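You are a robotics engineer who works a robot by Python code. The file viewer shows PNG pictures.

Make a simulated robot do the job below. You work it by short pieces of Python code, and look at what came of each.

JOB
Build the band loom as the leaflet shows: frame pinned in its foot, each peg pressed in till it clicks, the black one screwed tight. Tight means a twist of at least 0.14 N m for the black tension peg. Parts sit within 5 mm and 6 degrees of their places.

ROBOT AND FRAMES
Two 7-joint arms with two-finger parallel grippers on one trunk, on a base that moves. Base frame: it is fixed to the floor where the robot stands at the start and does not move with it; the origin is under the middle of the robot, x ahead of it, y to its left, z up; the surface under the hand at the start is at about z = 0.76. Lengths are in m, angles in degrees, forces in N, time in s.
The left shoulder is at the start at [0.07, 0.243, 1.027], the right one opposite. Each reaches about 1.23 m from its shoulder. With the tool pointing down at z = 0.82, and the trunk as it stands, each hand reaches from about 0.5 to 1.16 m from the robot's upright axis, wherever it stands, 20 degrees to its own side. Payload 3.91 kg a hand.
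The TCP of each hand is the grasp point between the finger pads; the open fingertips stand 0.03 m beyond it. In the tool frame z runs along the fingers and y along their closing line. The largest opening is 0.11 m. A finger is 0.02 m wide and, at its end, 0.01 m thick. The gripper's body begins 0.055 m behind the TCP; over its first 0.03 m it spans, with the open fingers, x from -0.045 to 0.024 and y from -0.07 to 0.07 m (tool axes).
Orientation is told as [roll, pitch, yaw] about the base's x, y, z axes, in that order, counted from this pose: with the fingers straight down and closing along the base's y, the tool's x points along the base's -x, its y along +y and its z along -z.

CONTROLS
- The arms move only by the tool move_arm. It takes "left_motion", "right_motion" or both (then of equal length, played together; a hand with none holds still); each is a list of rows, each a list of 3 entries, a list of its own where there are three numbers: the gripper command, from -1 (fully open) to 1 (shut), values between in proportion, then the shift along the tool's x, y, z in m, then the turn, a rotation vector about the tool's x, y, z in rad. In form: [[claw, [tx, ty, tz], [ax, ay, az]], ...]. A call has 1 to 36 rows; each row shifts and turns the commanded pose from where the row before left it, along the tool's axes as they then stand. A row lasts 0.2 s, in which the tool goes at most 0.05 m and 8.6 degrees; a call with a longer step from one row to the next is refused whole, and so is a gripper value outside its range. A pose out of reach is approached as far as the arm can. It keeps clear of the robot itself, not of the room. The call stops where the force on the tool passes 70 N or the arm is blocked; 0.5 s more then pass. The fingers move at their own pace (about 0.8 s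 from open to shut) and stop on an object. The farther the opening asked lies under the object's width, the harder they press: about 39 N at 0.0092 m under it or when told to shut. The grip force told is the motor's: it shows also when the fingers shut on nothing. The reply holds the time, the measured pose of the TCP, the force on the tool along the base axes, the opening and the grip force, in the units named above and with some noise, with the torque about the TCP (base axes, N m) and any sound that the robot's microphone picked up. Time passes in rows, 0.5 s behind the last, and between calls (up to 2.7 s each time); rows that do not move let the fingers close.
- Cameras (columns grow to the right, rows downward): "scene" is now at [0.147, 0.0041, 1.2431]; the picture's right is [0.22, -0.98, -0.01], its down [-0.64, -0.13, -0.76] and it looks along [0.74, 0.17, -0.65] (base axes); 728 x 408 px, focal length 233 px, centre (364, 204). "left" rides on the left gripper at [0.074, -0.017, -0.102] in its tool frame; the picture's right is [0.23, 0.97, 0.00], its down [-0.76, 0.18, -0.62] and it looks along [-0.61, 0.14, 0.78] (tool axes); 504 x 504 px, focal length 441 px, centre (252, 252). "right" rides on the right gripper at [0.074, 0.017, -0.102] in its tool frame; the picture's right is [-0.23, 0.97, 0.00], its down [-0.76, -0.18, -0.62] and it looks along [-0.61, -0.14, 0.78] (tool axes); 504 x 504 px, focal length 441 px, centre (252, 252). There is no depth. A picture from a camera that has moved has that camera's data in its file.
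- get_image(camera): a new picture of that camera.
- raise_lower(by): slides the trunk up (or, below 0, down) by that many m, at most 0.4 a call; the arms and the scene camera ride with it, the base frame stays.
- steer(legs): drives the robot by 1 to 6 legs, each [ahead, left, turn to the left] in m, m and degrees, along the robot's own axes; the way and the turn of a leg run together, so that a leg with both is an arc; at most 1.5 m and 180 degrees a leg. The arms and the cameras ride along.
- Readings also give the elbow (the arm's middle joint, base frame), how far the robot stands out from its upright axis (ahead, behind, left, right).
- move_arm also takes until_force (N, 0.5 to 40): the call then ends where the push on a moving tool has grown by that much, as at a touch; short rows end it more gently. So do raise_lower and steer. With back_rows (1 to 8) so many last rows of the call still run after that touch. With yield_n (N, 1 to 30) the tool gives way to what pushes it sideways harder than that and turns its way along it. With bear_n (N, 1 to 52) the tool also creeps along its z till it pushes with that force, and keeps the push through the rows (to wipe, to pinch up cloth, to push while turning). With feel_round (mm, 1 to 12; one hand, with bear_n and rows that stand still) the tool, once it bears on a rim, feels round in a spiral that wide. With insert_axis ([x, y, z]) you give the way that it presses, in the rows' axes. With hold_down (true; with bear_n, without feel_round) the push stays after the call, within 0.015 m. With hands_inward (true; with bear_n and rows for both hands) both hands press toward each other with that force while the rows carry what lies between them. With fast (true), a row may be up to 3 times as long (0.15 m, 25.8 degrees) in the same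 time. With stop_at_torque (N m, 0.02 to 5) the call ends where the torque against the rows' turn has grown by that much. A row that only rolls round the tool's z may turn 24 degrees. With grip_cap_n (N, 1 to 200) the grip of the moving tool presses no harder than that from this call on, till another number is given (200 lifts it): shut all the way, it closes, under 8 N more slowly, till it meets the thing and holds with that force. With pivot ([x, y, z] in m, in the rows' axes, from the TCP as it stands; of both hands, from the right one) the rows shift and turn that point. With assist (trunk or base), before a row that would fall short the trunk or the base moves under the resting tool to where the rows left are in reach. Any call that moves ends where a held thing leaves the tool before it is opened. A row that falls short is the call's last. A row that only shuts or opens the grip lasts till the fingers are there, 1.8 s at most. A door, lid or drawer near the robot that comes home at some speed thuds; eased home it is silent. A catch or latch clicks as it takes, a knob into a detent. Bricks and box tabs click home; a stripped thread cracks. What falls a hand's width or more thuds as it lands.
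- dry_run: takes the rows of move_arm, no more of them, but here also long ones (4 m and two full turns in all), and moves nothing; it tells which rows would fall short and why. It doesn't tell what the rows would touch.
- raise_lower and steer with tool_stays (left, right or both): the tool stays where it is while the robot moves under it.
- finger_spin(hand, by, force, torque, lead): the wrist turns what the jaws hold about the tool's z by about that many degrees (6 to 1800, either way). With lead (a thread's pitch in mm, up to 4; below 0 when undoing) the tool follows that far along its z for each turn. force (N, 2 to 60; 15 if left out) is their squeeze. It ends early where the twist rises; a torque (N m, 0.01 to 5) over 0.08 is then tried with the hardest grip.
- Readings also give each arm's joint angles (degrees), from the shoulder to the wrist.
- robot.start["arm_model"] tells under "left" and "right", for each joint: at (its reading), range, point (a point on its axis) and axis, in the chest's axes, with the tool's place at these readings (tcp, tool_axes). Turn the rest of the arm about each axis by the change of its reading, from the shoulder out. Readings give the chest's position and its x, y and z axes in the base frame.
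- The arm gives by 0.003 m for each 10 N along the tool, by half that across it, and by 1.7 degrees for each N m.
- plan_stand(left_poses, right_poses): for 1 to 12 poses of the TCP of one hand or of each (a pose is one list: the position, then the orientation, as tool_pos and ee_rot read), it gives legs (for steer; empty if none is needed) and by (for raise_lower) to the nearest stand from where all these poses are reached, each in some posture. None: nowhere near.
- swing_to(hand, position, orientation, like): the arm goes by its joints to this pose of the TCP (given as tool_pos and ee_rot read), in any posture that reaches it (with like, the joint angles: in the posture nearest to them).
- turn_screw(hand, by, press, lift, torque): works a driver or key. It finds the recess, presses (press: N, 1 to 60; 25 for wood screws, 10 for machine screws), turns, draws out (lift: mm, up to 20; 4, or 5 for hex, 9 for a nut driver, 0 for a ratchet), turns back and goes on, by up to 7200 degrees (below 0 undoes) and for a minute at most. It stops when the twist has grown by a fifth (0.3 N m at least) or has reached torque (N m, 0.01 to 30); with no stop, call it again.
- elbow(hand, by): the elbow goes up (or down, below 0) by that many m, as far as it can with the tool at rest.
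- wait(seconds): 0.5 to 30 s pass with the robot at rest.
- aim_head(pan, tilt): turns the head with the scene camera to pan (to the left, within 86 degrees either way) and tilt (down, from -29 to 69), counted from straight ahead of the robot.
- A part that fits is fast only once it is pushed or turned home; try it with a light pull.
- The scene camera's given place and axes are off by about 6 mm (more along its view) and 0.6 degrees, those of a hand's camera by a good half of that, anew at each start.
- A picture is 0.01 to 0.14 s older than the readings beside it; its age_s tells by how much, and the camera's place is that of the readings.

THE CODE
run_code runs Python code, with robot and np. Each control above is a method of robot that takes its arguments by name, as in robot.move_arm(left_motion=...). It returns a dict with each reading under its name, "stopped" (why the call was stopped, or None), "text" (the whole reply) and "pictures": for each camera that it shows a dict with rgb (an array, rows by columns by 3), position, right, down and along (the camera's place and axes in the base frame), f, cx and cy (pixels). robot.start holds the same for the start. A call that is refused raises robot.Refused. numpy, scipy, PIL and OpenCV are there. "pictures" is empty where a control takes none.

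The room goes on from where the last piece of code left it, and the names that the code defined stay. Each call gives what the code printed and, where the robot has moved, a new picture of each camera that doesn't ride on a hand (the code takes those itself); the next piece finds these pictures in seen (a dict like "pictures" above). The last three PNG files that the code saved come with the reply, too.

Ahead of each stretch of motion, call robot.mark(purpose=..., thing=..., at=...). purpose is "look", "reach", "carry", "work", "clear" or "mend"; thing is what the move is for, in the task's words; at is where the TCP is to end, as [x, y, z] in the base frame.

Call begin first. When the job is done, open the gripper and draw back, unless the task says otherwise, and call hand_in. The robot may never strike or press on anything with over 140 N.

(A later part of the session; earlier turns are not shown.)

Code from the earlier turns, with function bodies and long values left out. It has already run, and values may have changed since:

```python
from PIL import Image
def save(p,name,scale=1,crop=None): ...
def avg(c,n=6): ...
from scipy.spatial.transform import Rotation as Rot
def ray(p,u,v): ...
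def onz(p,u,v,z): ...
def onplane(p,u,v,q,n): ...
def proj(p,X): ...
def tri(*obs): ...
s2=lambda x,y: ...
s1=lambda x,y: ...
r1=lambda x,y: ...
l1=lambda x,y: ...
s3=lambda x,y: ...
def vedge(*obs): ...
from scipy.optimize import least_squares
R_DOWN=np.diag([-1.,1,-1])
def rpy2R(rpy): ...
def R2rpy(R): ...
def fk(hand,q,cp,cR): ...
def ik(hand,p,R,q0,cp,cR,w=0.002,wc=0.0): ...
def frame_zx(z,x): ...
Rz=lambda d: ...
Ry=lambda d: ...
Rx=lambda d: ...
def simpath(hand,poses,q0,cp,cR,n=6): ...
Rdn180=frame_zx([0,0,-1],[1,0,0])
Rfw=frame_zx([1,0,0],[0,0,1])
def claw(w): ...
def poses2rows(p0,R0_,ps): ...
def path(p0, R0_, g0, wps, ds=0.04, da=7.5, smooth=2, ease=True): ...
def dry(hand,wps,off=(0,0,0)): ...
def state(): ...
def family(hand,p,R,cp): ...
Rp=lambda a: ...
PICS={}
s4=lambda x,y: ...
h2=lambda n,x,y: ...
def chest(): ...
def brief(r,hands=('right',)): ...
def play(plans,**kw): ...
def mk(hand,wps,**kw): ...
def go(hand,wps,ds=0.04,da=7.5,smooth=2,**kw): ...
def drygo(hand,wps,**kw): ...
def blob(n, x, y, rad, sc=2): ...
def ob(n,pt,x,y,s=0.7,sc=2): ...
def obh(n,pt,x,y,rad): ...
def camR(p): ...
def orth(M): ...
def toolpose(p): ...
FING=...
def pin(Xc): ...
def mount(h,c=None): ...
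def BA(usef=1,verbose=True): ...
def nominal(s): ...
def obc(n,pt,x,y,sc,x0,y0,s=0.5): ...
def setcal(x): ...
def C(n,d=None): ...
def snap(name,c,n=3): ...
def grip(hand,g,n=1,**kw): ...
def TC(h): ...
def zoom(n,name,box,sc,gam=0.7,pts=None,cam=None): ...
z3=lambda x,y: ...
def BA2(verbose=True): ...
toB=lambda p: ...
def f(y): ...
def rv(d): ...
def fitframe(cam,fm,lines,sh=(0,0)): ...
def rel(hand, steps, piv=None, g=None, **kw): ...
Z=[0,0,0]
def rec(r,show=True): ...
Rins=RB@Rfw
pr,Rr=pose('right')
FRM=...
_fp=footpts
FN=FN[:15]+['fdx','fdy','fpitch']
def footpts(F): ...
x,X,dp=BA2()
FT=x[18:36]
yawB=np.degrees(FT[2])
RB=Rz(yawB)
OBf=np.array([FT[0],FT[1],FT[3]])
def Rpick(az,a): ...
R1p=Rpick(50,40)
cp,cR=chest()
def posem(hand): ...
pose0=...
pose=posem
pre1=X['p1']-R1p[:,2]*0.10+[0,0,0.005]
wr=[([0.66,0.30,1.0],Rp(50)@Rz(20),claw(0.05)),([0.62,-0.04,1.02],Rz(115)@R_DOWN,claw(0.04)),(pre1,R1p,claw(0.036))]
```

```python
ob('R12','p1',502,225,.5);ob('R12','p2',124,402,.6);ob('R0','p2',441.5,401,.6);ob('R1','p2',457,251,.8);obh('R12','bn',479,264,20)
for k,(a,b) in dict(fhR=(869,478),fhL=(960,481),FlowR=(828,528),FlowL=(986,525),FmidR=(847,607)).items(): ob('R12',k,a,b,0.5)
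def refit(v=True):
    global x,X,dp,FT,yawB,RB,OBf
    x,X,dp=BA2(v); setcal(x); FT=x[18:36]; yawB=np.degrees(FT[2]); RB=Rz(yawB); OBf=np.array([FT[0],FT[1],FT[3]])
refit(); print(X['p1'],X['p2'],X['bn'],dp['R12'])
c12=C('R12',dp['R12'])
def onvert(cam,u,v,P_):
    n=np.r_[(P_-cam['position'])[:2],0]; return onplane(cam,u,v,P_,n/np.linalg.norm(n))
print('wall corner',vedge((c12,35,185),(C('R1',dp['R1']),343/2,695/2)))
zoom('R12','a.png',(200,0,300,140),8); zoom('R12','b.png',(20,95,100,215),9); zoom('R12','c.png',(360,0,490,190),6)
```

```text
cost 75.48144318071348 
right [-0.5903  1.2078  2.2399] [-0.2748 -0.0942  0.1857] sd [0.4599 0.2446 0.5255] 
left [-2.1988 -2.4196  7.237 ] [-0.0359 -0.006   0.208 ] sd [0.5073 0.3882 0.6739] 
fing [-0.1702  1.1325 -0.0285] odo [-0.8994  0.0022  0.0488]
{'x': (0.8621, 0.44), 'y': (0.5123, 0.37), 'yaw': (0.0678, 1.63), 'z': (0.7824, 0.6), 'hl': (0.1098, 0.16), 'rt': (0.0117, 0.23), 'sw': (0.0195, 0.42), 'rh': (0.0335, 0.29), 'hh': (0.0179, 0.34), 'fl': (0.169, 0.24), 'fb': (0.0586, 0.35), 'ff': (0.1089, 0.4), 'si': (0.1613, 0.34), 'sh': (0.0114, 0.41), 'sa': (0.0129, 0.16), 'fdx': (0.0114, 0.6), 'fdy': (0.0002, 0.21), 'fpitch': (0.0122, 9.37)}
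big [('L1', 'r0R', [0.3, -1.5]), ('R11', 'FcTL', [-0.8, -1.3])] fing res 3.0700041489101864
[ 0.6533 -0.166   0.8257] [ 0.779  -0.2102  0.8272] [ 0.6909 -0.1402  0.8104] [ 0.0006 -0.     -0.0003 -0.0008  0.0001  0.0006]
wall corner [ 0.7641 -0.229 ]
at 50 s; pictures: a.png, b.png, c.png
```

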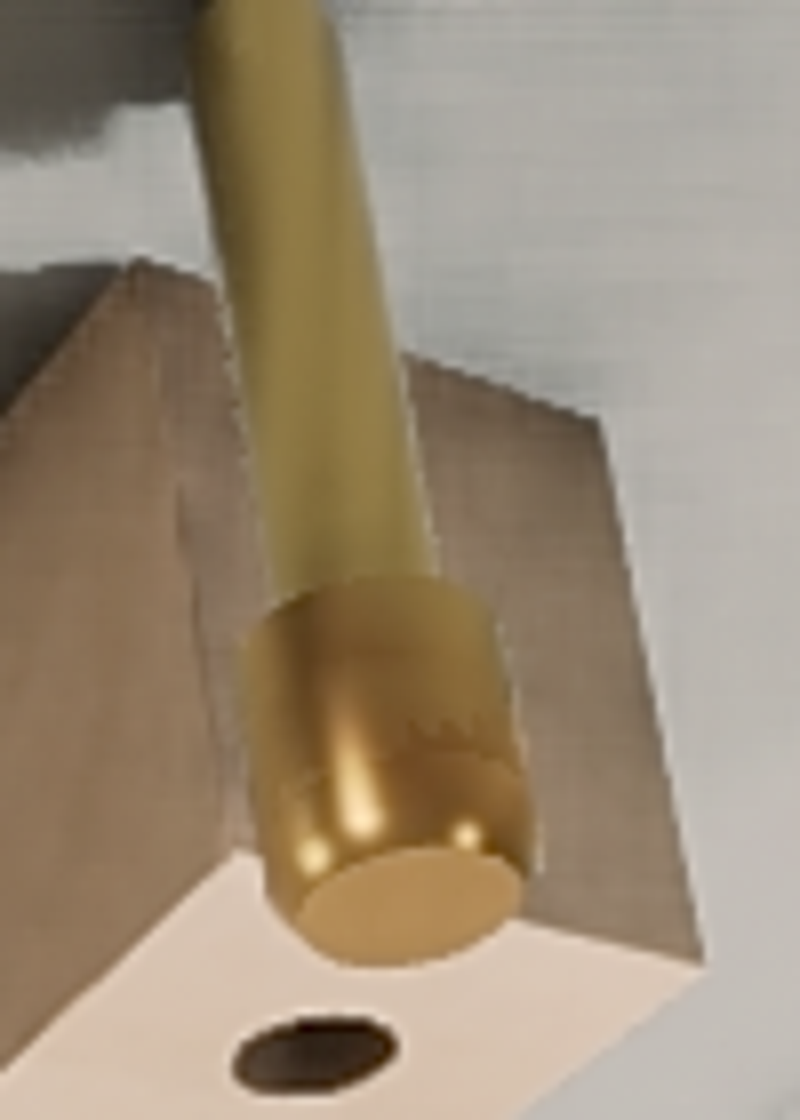

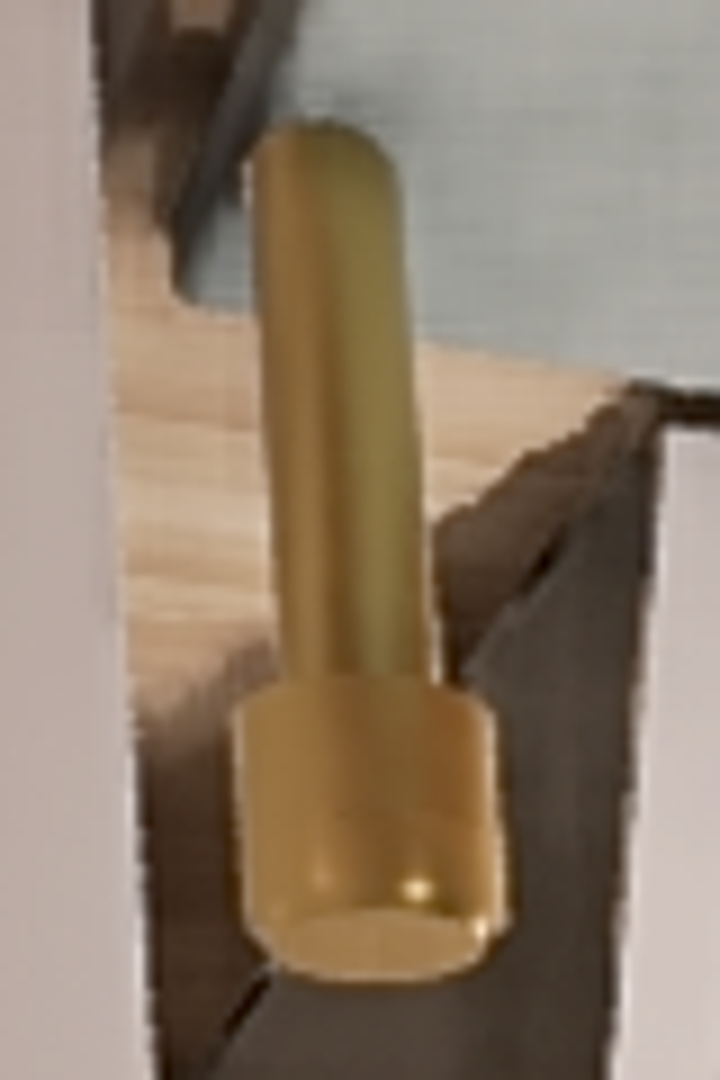

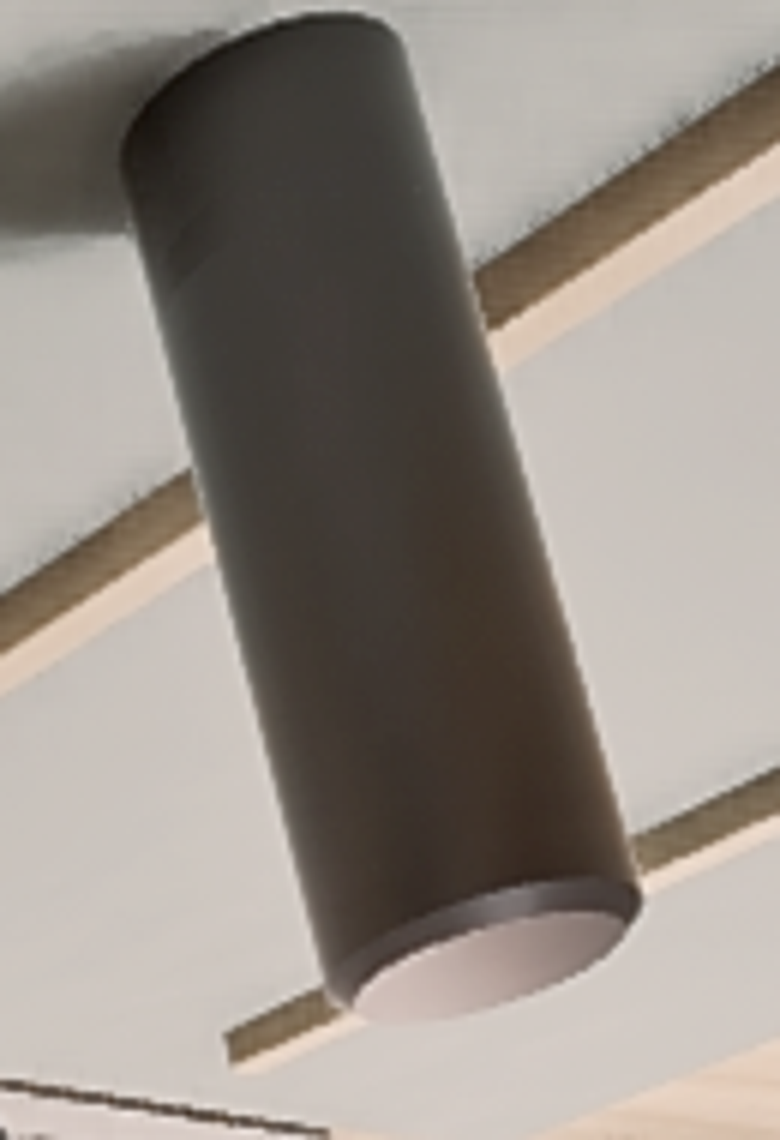

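```python
za=lambda a,b:(200+a/8,b/8); zb=lambda a,b:(20+a/9,95+b/9); zc=lambda a,b:(360+a/6,b/6)
for nm,pts,zf,P_ in [('p1',[(243,645),(498,605),(265,885),(541,845),(275,580),(440,560),(190,40),(340,25),(412,907)],za,X['p1']),('p2',[(233,715),(497,715),(248,165),(402,180),(280,670),(437,670),(378,945),(322,150)],zb,X['p2'])]:
    Q=[onvert(c12,*zf(*p),P_) for p in pts]
    for i in range(0,len(Q)-1,2): print(nm,(Q[i]+Q[i+1])/2,np.linalg.norm(Q[i]-Q[i+1]))
    print(Q[-1])
b0=onz(c12,*zc(262,100),0.7695); print('black',b0,onvert(c12,*zc(490,965),b0),np.linalg.norm(onvert(c12,*zc(325,990),b0)-onvert(c12,*zc(642,895),b0)))
cp,cR=chest()
simpath('right',[('pin1',X['p1']-R1p[:,2]*0.02,R1p),('m',[0.65,0.1,1.0],Rz(120)@R_DOWN),('ins',[0.79,0.585,0.81],Rp(50)),('m',[0.68,0.25,1.0],Rz(100)@R_DOWN),('m',[0.72,0.0,1.0],Rz(0)@R_DOWN),('pre',[0.77,-0.13,0.91],Rpick(-86,40)),('pin2',[0.78,-0.2,0.84],Rpick(-86,40))],state()['right_joint angles'],cp,cR)
```

```text
p1 [ 0.653  -0.1658  0.8082] 0.014972745950323118
p1 [ 0.6534 -0.1661  0.8236] 0.015931363868629582
p1 [ 0.6532 -0.1659  0.8045] 0.0096902675042649
p1 [ 0.6531 -0.1659  0.7676] 0.009136799132255366
[ 0.6533 -0.166   0.8262]
p2 [ 0.779  -0.21    0.8102] 0.01633546303095178
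p2 [ 0.7791 -0.2102  0.7697] 0.009772393199139584
p2 [ 0.7791 -0.2103  0.807 ] 0.00973284030673958
p2 [ 0.7791 -0.2103  0.7973] 0.058673766966861184
[ 0.7791 -0.2103  0.768 ]
black [ 0.6116 -0.0807  0.7695] [ 0.6117 -0.0807  0.8539] 0.02507442659569923
pin1       [ 52.  94. -83. 114. 104. -24. -34.] err (0, 0) elbow [ 0.19 -0.49  1.23]
m          [ 76.  62. -78. 120.  85. -93. -51.] err (0, 0) elbow [ 0.44 -0.35  1.17]
ins        [  78.    8. -106.   82.   28.  -73.  -78.] err (0, 0) elbow [0.6  0.11 1.11]
m          [ 80.  46. -81. 112.  84. -94. -22.] err (0, 0) elbow [ 0.54 -0.23  1.16]
m          [ 82.  68. -84. 111.  87. -89.  55.] err (0, 0) elbow [ 0.4  -0.39  1.2 ]
pre        [  78.   64.  -93.  102.   55. -107.  136.] err (0, 0) elbow [ 0.43 -0.36  1.17]
pin2       [ 75.  66. -97.  96.  52. -97. 133.] err (0, 0) elbow [ 0.41 -0.38  1.16]
at 50 s; pictures: none, as the robot has not moved
```

```python
A_T=np.array([0.005,0,0.03]); 
g1=np.array([0.6532,-0.1659,0.8132])-R1p@A_T
robot.mark(purpose='reach',thing='pin',at=g1.tolist())
go('right',[(g1-R1p[:,2]*0.025,R1p,claw(0.03)),(g1,R1p,claw(0.03),3)])
print(g1,pose('right')[0],R2rpy(pose('right')[1]))
snap('R13','right',6)
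d_T=np.array([np.sin(np.radians(40)),0,np.cos(np.radians(40))])
zoom('R13','a.png',(130,0,370,280),4,pts=[A_T+d_T*s for s in (-0.013,0,0.005,0.025,0.045)],cam=TC('right'))
```

```text
t=51.3 stopped=None
 right: pos [0.6434, -0.1779, 0.8377] rot [-0.1, -40.3, 50.2] F [0.2, 1.0, 0.9] T [0.03, 0.0, -0.01] w 0.0297 gf 0.0 q [52.9, 94.3, -83.9, 115.3, 101.0, -22.9, -32.1] elbow [0.1858, -0.5, 1.2349]
 right joints allow a turn about the tool's z of: [200.0, -140.0]
[ 0.6433 -0.1777  0.8394] [ 0.6429 -0.178   0.8379] [ -0.2958 -40.2455  50.4178]
at 51 s; pictures: scene, a.png
```

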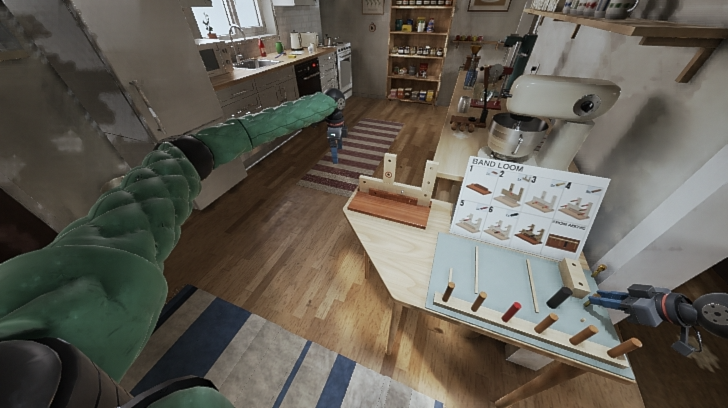

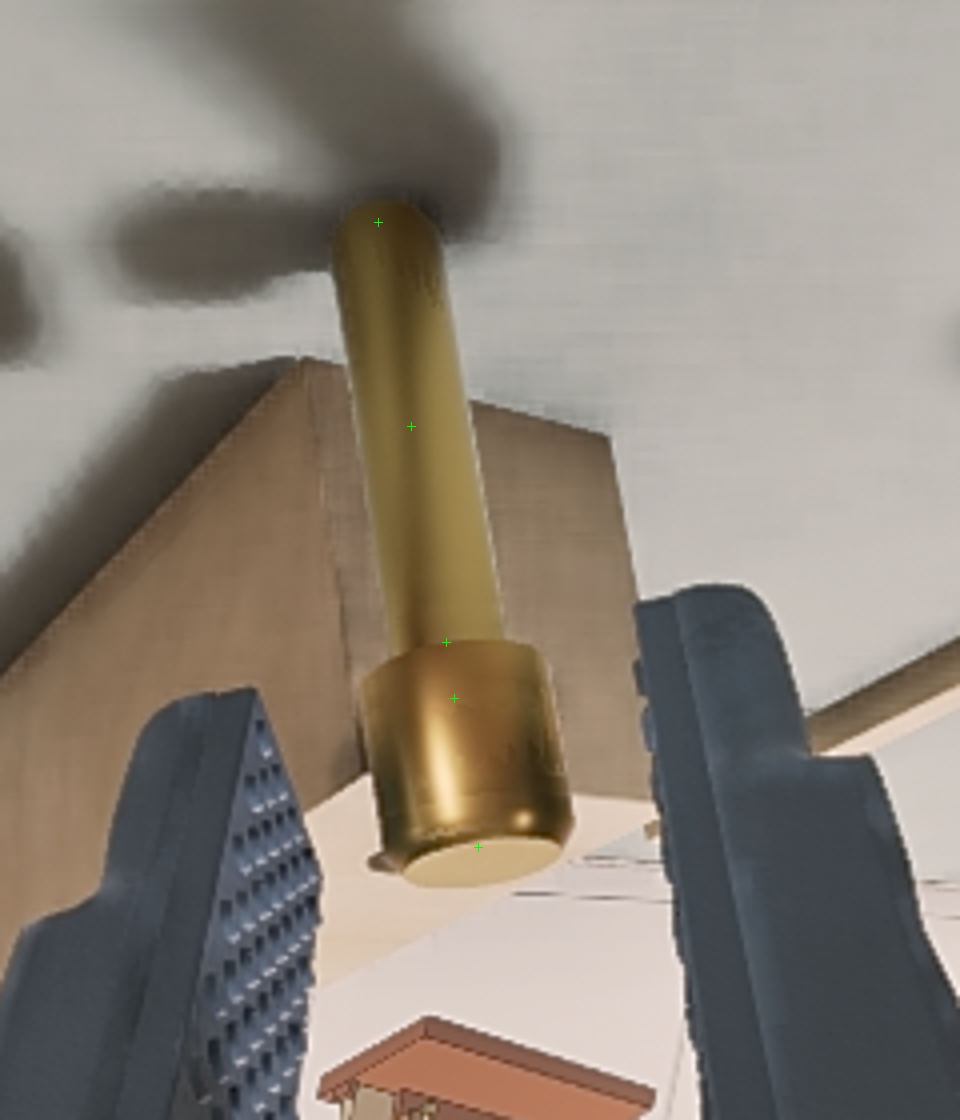

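```python
rel('right',[([0,0,0.0016],Z,1,claw(0.026)),(Z,Z,1,claw(0.022)),(Z,Z,1,1.0)])
snap('R14','right',6); Rg1=pose('right')
robot.mark(purpose='carry',thing='pin',at=[0.83,0.59,0.816])
go('right',[(g1+[0,0,0.03],R1p,1,2),(g1+[0,0.01,0.10],Rz(10)@R1p,1)])
snap('R15','right',6)
for n,f_ in [('R14','a.png'),('R15','b.png')]: zoom(n,f_,(130,0,370,280),4,pts=[A_T+d_T*s for s in (-0.013,0,0.005,0.025,0.045)],cam=TC('right'))
```

```text
t=52.2 stopped=None
 right: pos [0.6434, -0.1781, 0.8398] rot [0.2, -40.4, 50.0] F [0.5, 0.6, 1.3] T [0.0, 0.03, -0.04] w 0.0146 gf 39.1 q [53.0, 94.3, -83.7, 115.3, 101.4, -23.3, -32.2] elbow [0.1858, -0.5, 1.2349]
 left_mean force: [0.31, -0.14, 0.27]
 right_mean force: [-0.08, 0.15, 0.68]
 right joints allow a turn about the tool's z of: [200.0, -140.0]
t=53.8 stopped=None
 right: pos [0.642, -0.1684, 0.9394] rot [0.1, -39.9, 59.7] F [0.5, 0.1, -0.3] T [-0.02, 0.01, -0.02] w 0.0146 gf 38.7 q [57.4, 97.7, -77.1, 117.7, 112.7, -37.1, -44.1] elbow [0.1573, -0.5017, 1.2538]
 right joints allow a turn about the tool's z of: [210.0, -130.0]
at 54 s; pictures: scene, a.png, b.png
```

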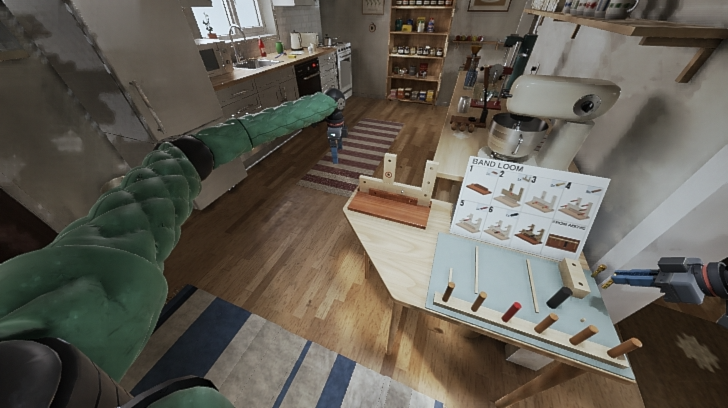

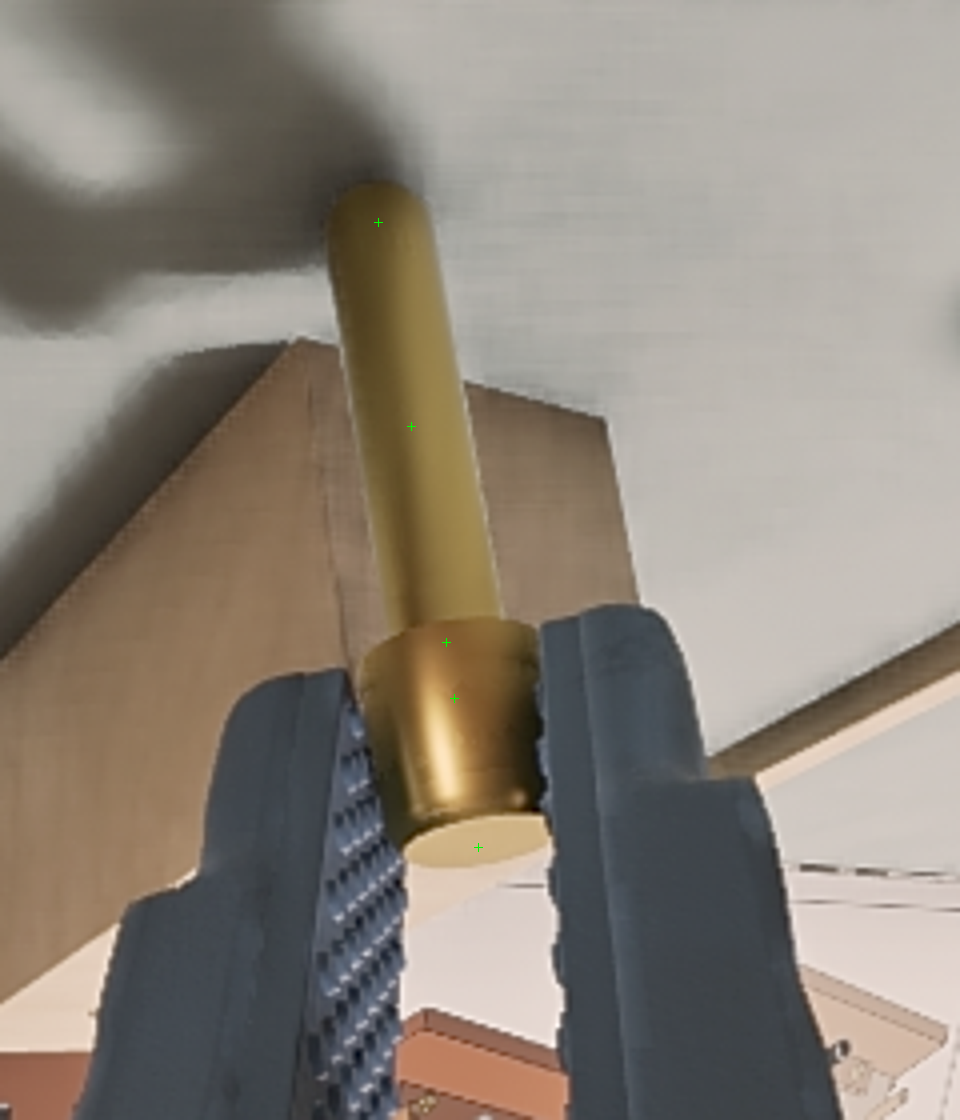

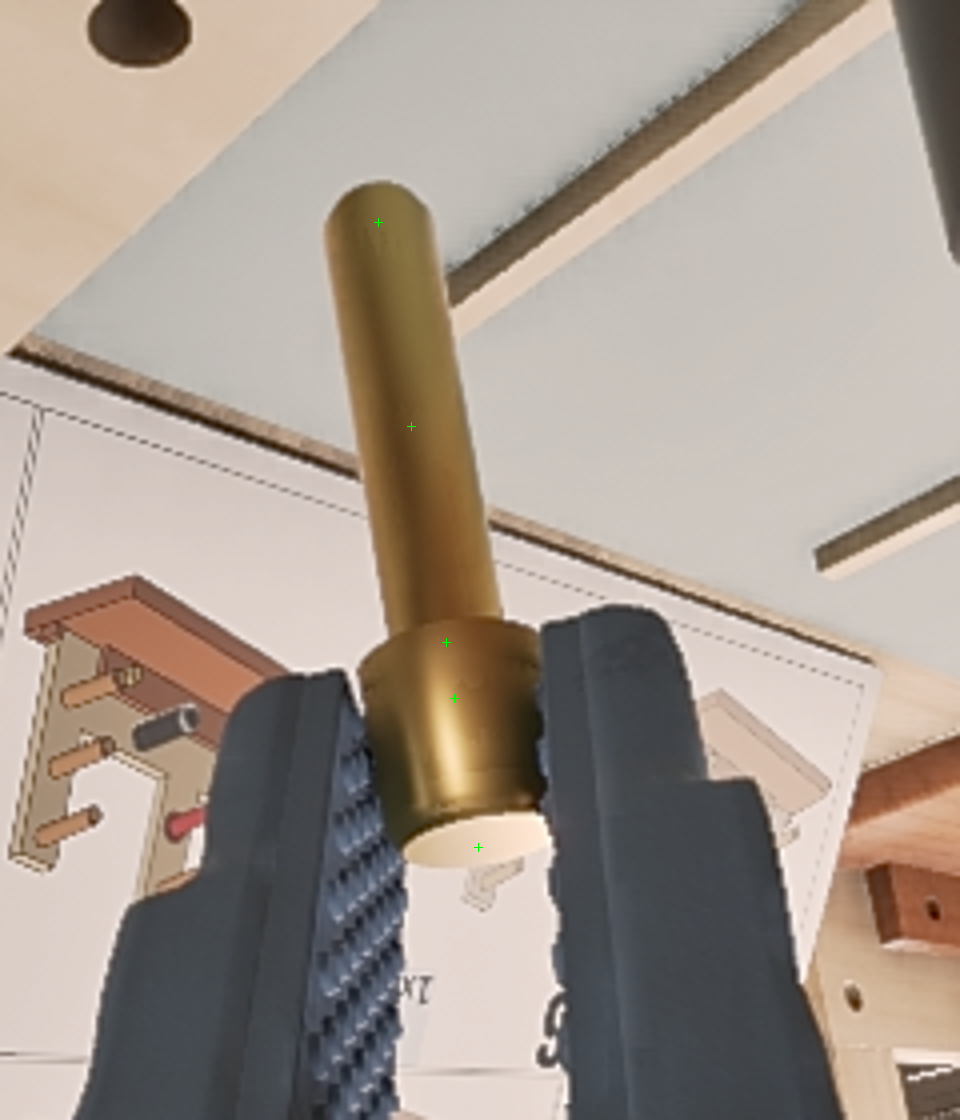

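```python
aP=40.3; d_T=np.array([np.sin(np.radians(aP)),0,np.cos(np.radians(aP))]); tipT=A_T+0.0465*d_T
Rpin=RB@Ry(-(90-aP))@Rdn180; nB=RB[:,0]; print(Rpin@d_T,nB)
t=X['fhL']-0.008*nB-Rpin@tipT; print(t)
wr=[([0.64,0.03,1.02],Rz(115)@R_DOWN,1),([0.68,0.36,0.97],Rp(35)@Rz(15),1),(t-0.025*nB+[0,-0.02,0.03],Rpin,1),(t,Rpin,1,2.5)]
if drygo('right',wr):
    robot.mark(purpose='carry',thing='pin',at=(t+0.048*nB).tolist())
    go('right',wr); pr,Rr=pose('right'); print(toB(pr+Rr@tipT),RB.T@Rr@d_T)
    snap('R16','right',6); snap('L12','left',6)
    zoom('R16','a.png',(100,0,340,200),5,pts=[X['fhL'],pr+Rr@tipT]); zoom('L12','b.png',(60,180,240,330),6,pts=[X['fhL'],pr+Rr@tipT])
```

```text
[0.9977 0.0677 0.    ] [0.9977 0.0677 0.    ]
[0.7763 0.5867 0.8159]
29 every row is in reach
t=60.6 stopped=None
 right: pos [0.7785, 0.5849, 0.8147] rot [0.3, 49.5, -175.8] F [-0.1, 0.1, -0.8] T [0.03, -0.01, 0.03] w 0.0146 gf 38.7 q [73.5, 9.1, -99.5, 83.7, 23.2, -78.4, -82.1] elbow [0.5869, 0.0892, 1.0703]
 right joints allow a turn about the tool's z of: [230.0, -120.0]
[-0.006   0.0792  0.0161] [1.     0.0011 0.0003]
at 61 s; pictures: scene, a.png, b.png
```

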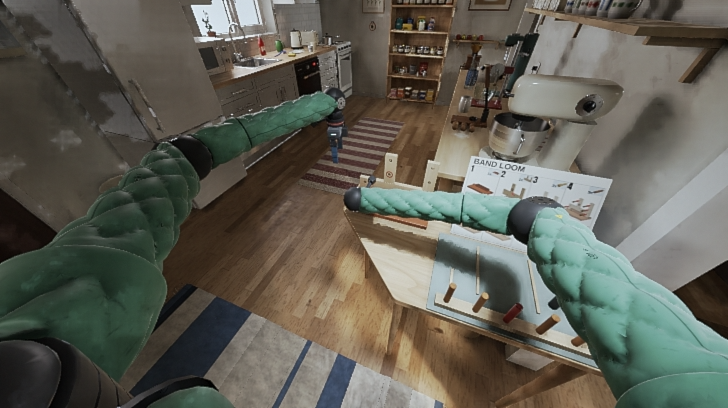

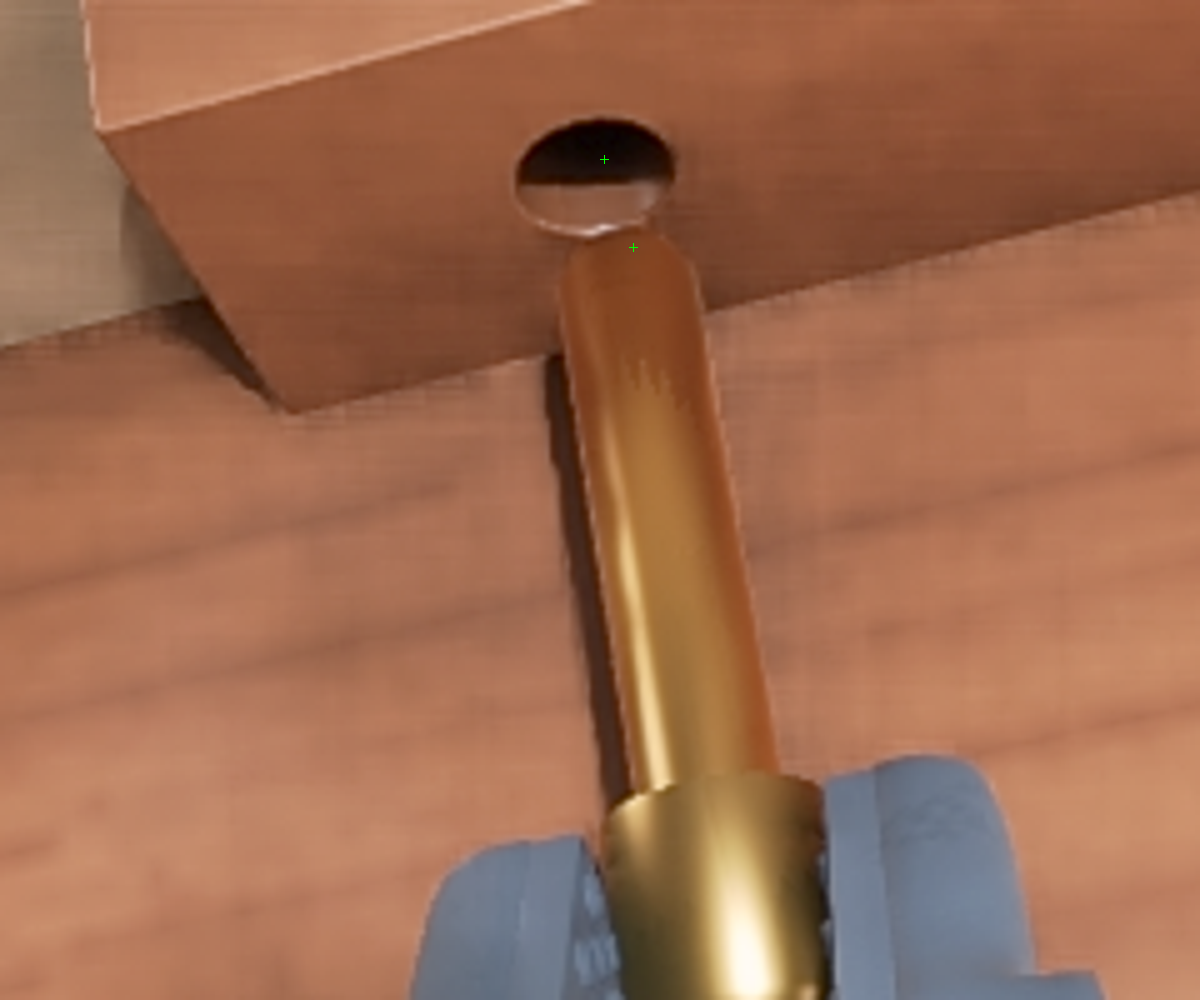

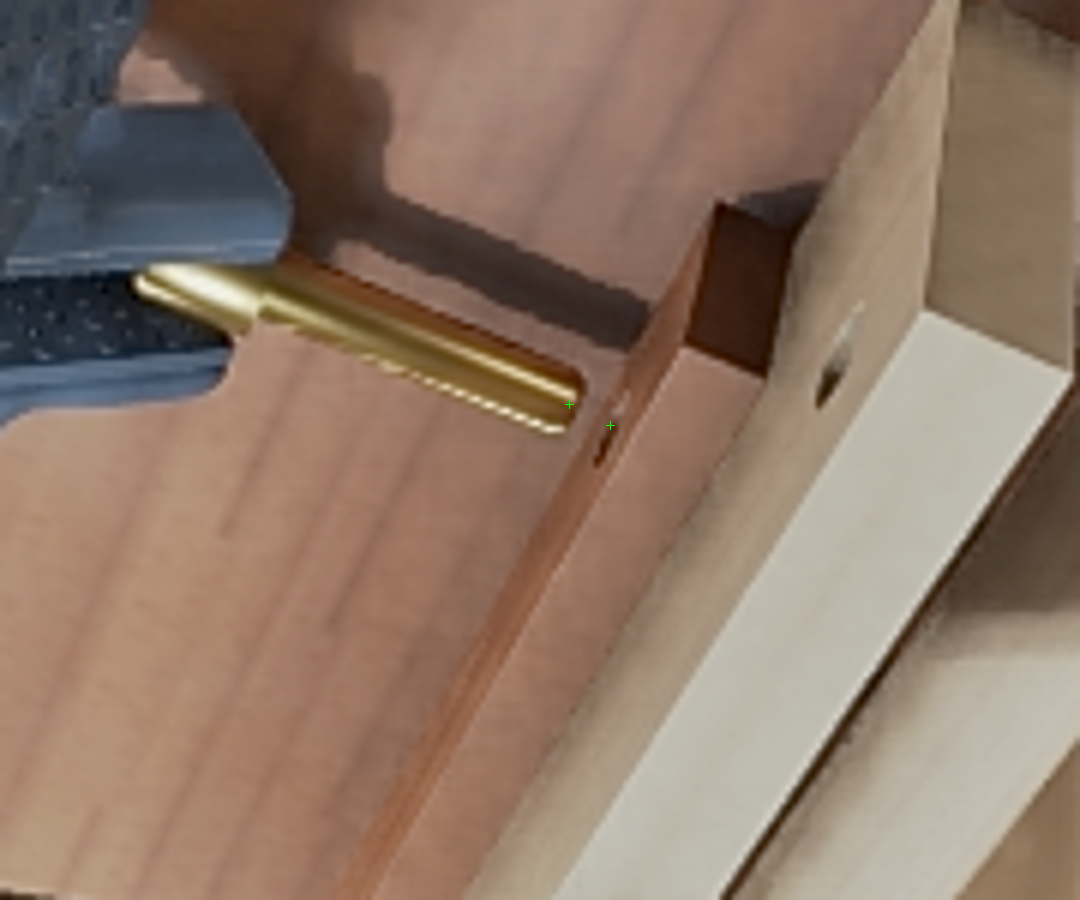

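```python
def locate(n,obs,sp=0.0008,show=True):
    # small pose correction of picture n from known points; obs: (X,u,v)
    p=PICS[n]; rd=p['tcp']-toolpose(p)[0]
    f=lambda d:np.r_[np.ravel([(proj(C(n,d),P_)-[u,v])/.4 for P_,u,v in obs]),(d[:3]-rd/2)/sp,d[3:]/.0012]
    s=least_squares(f,np.zeros(6),x_scale=1e-3)
    if show: print(n,(s.x*1e3).round(2),s.fun[:-6].round(1))
    tp,R=toolpose(p); return s.x,tp+s.x[:3],Rot.from_rotvec(s.x[3:]).as_matrix()@R
d,tp,R=locate('R16',[(X['fhL'],100+595/5,179/5),(X['r1L'],100+101/5,132/5),(X['r0L'],100+290/5,413/5)]); print('tip',toB(tp+R@tipT))
dl,_,_=locate('L12',[(X['fhL'],60+612/6,180+431/6),(X['r1L'],60+683/6,180+345/6),(X['r0L'],60+718/6,180+200/6)])
Pt,e=tri((C('L12',dl),60+575/6,180+406/6),(C('R16',d),*proj(TC('right'),tipT))); print(toB(Pt),e,toB(X['fhL']))
```

```text
R16 [ 0.08 -1.06  1.36 -0.51 -0.15  0.43] [ 0.1 -1.6 -0.8  0.8  0.8  0.8]
tip [-0.006   0.0793  0.0169]
L12 [-0.56 -0.04 -0.85  0.04  0.06  0.05] [ 0.5 -0.2 -0.   0.5 -0.5 -0.3]
[-0.0056  0.0796  0.016 ] [0.0003, 0.0003] [0.     0.08   0.0179]
at 61 s; pictures: none, as the robot has not moved
```

```python
def tipB(tip):
    pr,Rr=pose('right'); return toB(pr+Rr@tip)
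robot.mark(purpose='work',thing='pin',at=(t+0.048*nB).tolist())
r=rel('right',[([0.002,0.0005,0.0015],Z,2),([0.046,0,0],Z,12)],until_force=6); print(tipB(tipT))
snap('R17','right',3); snap('L13','left',3)
zoom('R17','a.png',(100,40,340,240),4); zoom('L13','b.png',(60,180,240,330),6)
```

```text
t=63.8 stopped=None
 right: pos [0.8264, 0.5909, 0.8165] rot [0.1, 50.0, -176.1] F [-0.3, 0.5, 0.1] T [0.0, 0.04, 0.02] w 0.0146 gf 38.8 q [73.9, 8.1, -98.7, 77.4, 24.0, -73.9, -85.0] elbow [0.5878, 0.1037, 1.0712]
 right joints allow a turn about the tool's z of: [240.0, -110.0]
[0.0424 0.0808 0.0184]
at 64 s; pictures: scene, a.png, b.png
```

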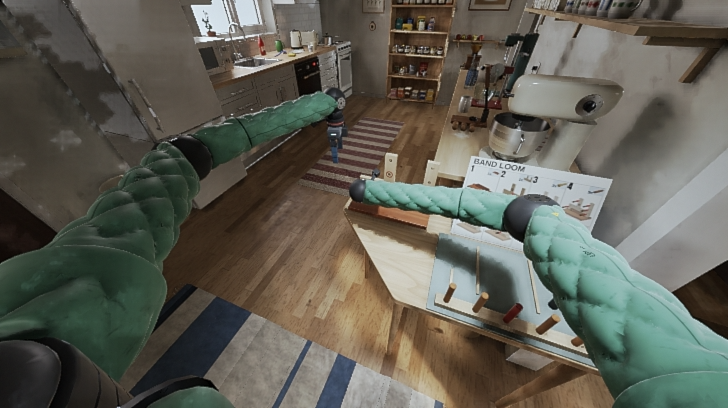

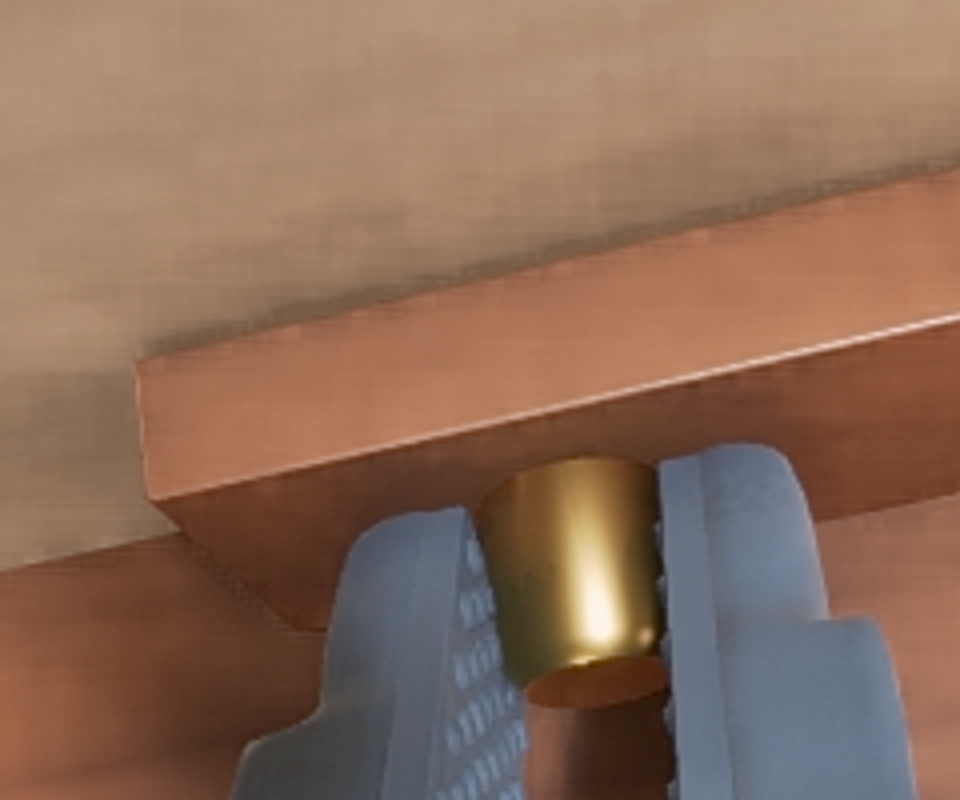

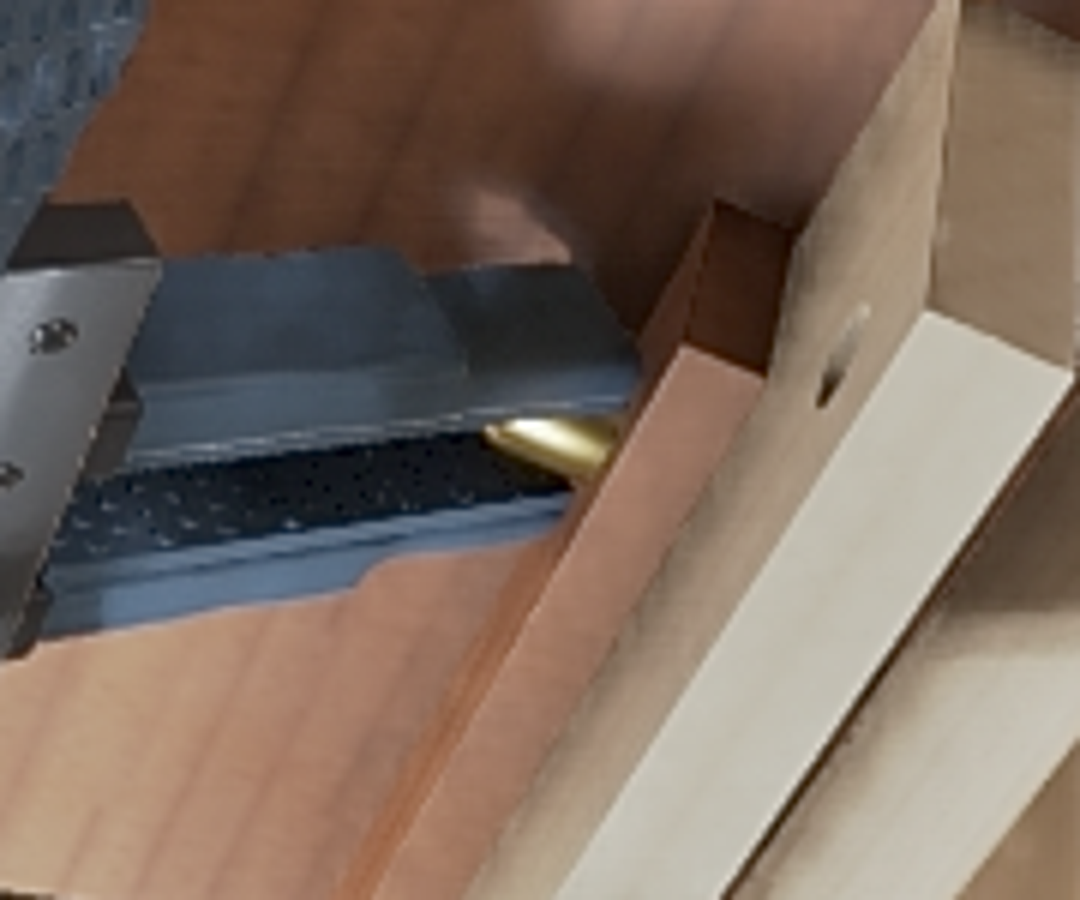

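```python
r=rel('right',[([0.005,0,0],Z,4)],until_force=6); print(tipB(tipT)); print([l for l in r['text'].split('\n') if 'sound' in l or 'click' in l])
snap('R18','right',3); snap('L14','left',3)
r=rel('right',[([-0.003,0,0],Z,3)],until_force=3); print(tipB(tipT))
snap('R19','right',3); snap('L15','left',3)
def side(names,fn,box,sc):
    ims=[]
    for n in names: zoom(n,'/tmp/t.jpg',box,sc); ims.append(np.array(Image.open('/tmp/t.jpg')))
    Image.fromarray(np.hstack(ims)).save(fn)
side(['R17','R18','R19'],'a.png',(120,90,320,240),2.5); side(['L13','L14','L15'],'b.png',(120,200,240,300),4)
```

```text
t=65.0 stopped=stopped in row 3 (right hand): the force on the tool changed by as much as was asked; the commanded pose now lies on the row's line, as far along as the tool got
 right: pos [0.8267, 0.5909, 0.817] rot [0.0, 50.0, -176.1] F [-0.6, 0.8, -1.0] T [0.0, 0.07, 0.02] w 0.0146 gf 39.2 q [73.9, 8.1, -98.6, 77.4, 24.0, -73.9, -85.1] elbow [0.5878, 0.1037, 1.0712]
 right joints allow a turn about the tool's z of: [240.0, -110.0]
 stopped in row 3 (right hand): the force on the tool changed by as much as was asked; the commanded pose now lies on the row's line, as far along as the tool got
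[0.0427 0.0808 0.0188]
[]
t=66.4 stopped=None
 right: pos [0.8246, 0.59, 0.8178] rot [0.2, 49.9, -176.1] F [-0.3, 0.4, -1.5] T [0.01, 0.1, -0.01] w 0.0146 gf 38.7 q [73.9, 8.2, -98.6, 77.8, 24.1, -74.3, -85.0] elbow [0.5878, 0.1037, 1.0712]
 right joints allow a turn about the tool's z of: [230.0, -110.0]
[0.0403 0.0797 0.0203]
at 66 s; pictures: scene, a.png, b.png
```

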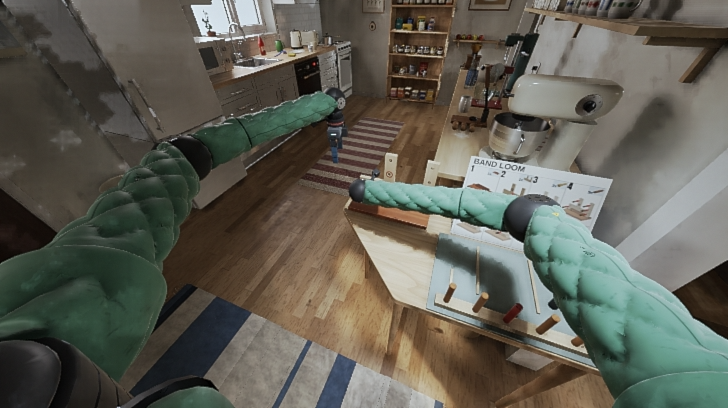

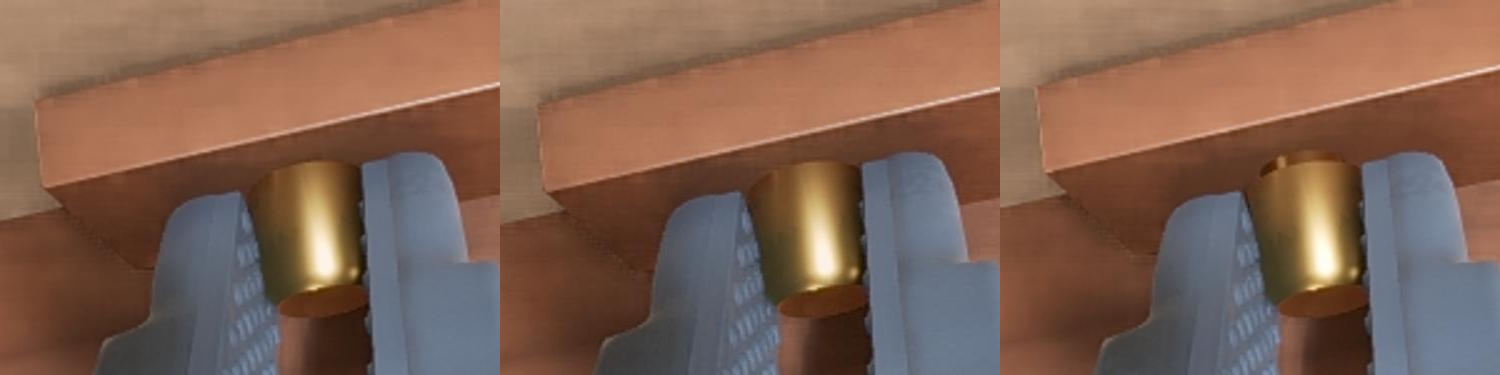

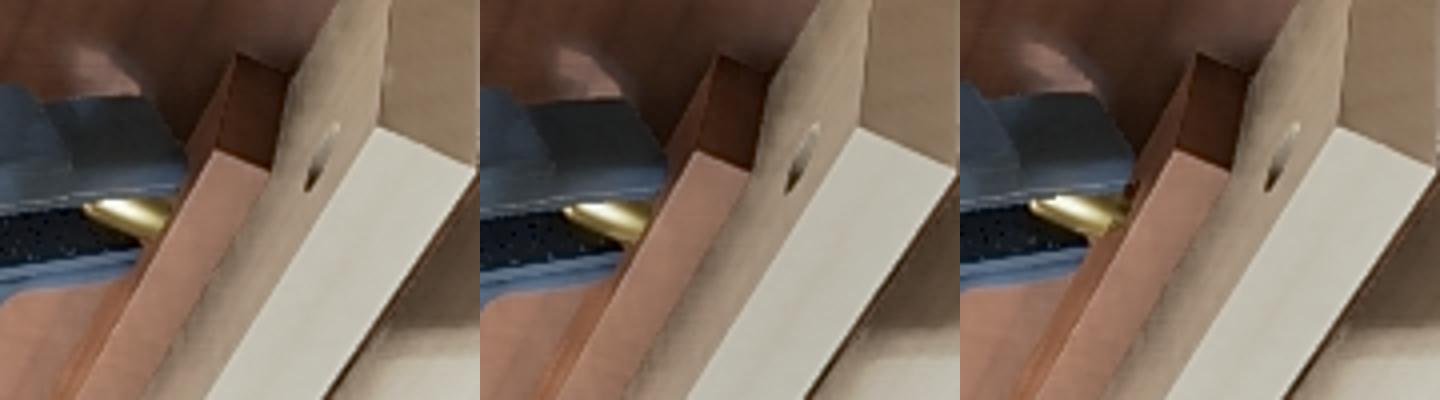

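```python
Rh=RB@R_DOWN
hold=X['FtopM']+nB*0.009; top=X['FtopM'][2]+0.022; hold[2]=top-0.048; print(hold,top)
wl=[([0.86,0.66,1.07],Rz(-35)@R_DOWN,claw(0.09)),([hold[0],hold[1],top+0.085],Rh,claw(0.075)),([hold[0],hold[1],top+0.045],Rh,claw(0.075),1.5)]
if drygo('left',wl):
    robot.mark(purpose='reach',thing='frame',at=hold.tolist())
    go('left',wl); snap('L16','left',6); zoom('L16','a.png',(0,0,504,504),2,pts=[X[k] for k in X if k[0]=='F']+[hold+[0,0,0.048]]); brief(state())
```

```text
[0.8827 0.5413 0.9449] 0.9929467069475126
14 every row is in reach
t=70.0 stopped=None
 left: pos [0.8828, 0.5414, 1.038] rot [0.1, 0.0, 4.0] F [0.1, 0.7, -0.2] T [-0.01, 0.0, 0.0] w 0.0758 gf 0.0 q [82.5, 22.2, -75.5, 69.4, 78.9, -98.0, 37.4] elbow [0.4361, 0.7811, 1.1705]
 left joints allow a turn about the tool's z of: [200.0, -140.0]
t=70.0 stopped=None
 right: pos [0.8251, 0.5899, 0.8179] rot [0.2, 49.7, -176.1] F [0.4, 0.5, -3.6] T [0.01, 0.15, 0.01] w 0.0146 gf 39.0 q [73.9, 8.1, -98.6, 77.8, 24.1, -74.2, -85.1] elbow [0.5878, 0.1037, 1.0712]
 left joints allow a turn about the tool's z of: [200.0, -140.0]
at 70 s; pictures: scene, a.png
```

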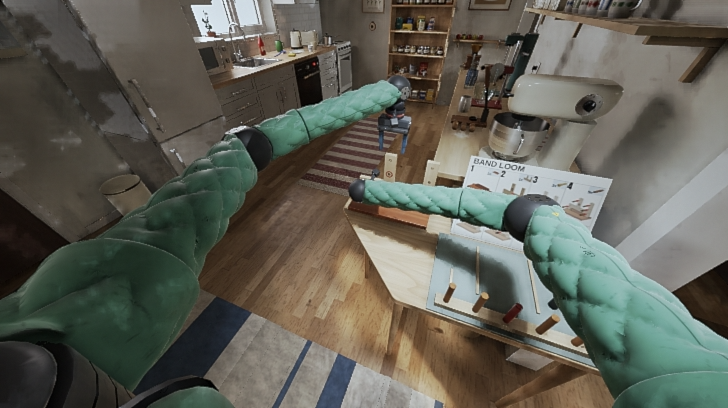

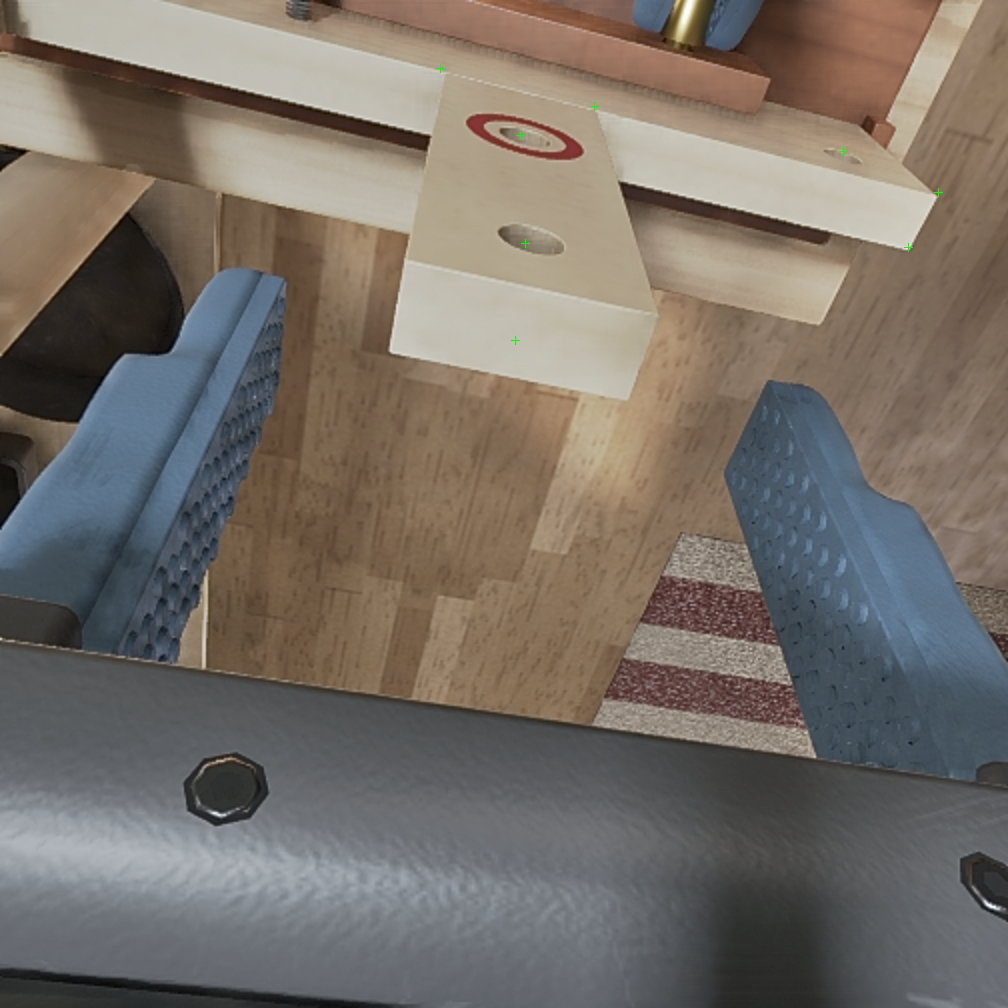

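```python
for k,(a,b) in dict(Fred=(525,137),FtopM=(532,239),FjR=(445,73),FjL=(597,109),FcTL=(938,196),FcTLb=(908,250),FlowL=(843,156),r1L=(771,79),r2L=(757,115)).items(): ob('L16',k,a,b,0.6)
for k,(a,b) in dict(fhL=(595,179),r1L=(101,132),r0L=(290,413)).items(): obc('R16',k,a,b,5,100,0)
FING['left']+=[(0,-.0379,285,276),(0,.0379,768,380),(1,.0379,723,472)]
refit(); cl=C('L16',dp['L16']); print(dp['L16'])
cs=[onplane(cl,a/2,b/2,X['FtopM'],nB) for a,b in [(405,260),(657,314)]]; print(cs,X['FtopM'])
top=np.mean(cs,0)[2]; hold=np.mean(cs,0)+nB*0.009; hold[2]=top-0.048
pl=toolpose(PICS['L16'])[0]+dp['L16'][:3]; off=pose('left')[0]-pl; print(hold,off)
Rh=RB@R_DOWN
go('left',[(hold+off,Rh,claw(0.058),1.5)])
snap('L17','left',3); zoom('L17','a.png',(0,0,504,504),2,pts=[np.array([0.009,0,-0.026]),np.array([0.009,0,0.04])],cam=TC('left'))
```

```text
cost 87.61845755955349 
right [-0.6335  1.1724  2.0403] [-0.2691 -0.0694  0.1567] sd [0.412  0.2359 0.5012] 
left [-2.3198 -2.4974  6.5467] [-0.0314  0.1156  0.1573] sd [0.4659 0.2907 0.6105] 
fing [-0.178   1.1882 -0.1637] odo [-0.6491  0.2578 -0.2664]
{'x': (0.862, 0.38), 'y': (0.5127, 0.31), 'yaw': (0.0677, 1.43), 'z': (0.7824, 0.55), 'hl': (0.1099, 0.13), 'rt': (0.0117, 0.21), 'sw': (0.0195, 0.39), 'rh': (0.0335, 0.24), 'hh': (0.0176, 0.26), 'fl': (0.1691, 0.23), 'fb': (0.0585, 0.35), 'ff': (0.109, 0.39), 'si': (0.1614, 0.33), 'sh': (0.0113, 0.39), 'sa': (0.0129, 0.16), 'fdx': (0.0122, 0.29), 'fdy': (-0.0001, 0.18), 'fpitch': (0.0009, 3.32)}
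big [('R11', 'FcTL', [-0.7, -1.4])] fing res 3.0821761798364093
[-0.0004 -0.0011  0.0006 -0.0005  0.0004  0.0005]
[array([0.874 , 0.5182, 0.9923]), array([0.871 , 0.5626, 0.9919])] [0.8725 0.5407 0.9706]
[0.8815 0.541  0.9441] [ 0.0004  0.0007 -0.0001]
t=71.6 stopped=None
 left: pos [0.8825, 0.5394, 0.9449] rot [0.1, 0.0, 4.0] F [-0.2, -1.0, -1.0] T [0.01, -0.02, 0.0] w 0.0576 gf 0.0 q [77.7, 22.0, -77.6, 68.4, 76.0, -92.5, 36.8] elbow [0.4326, 0.7746, 1.1263]
 left joints allow a turn about the tool's z of: [200.0, -140.0]
at 72 s; pictures: scene, a.png
```

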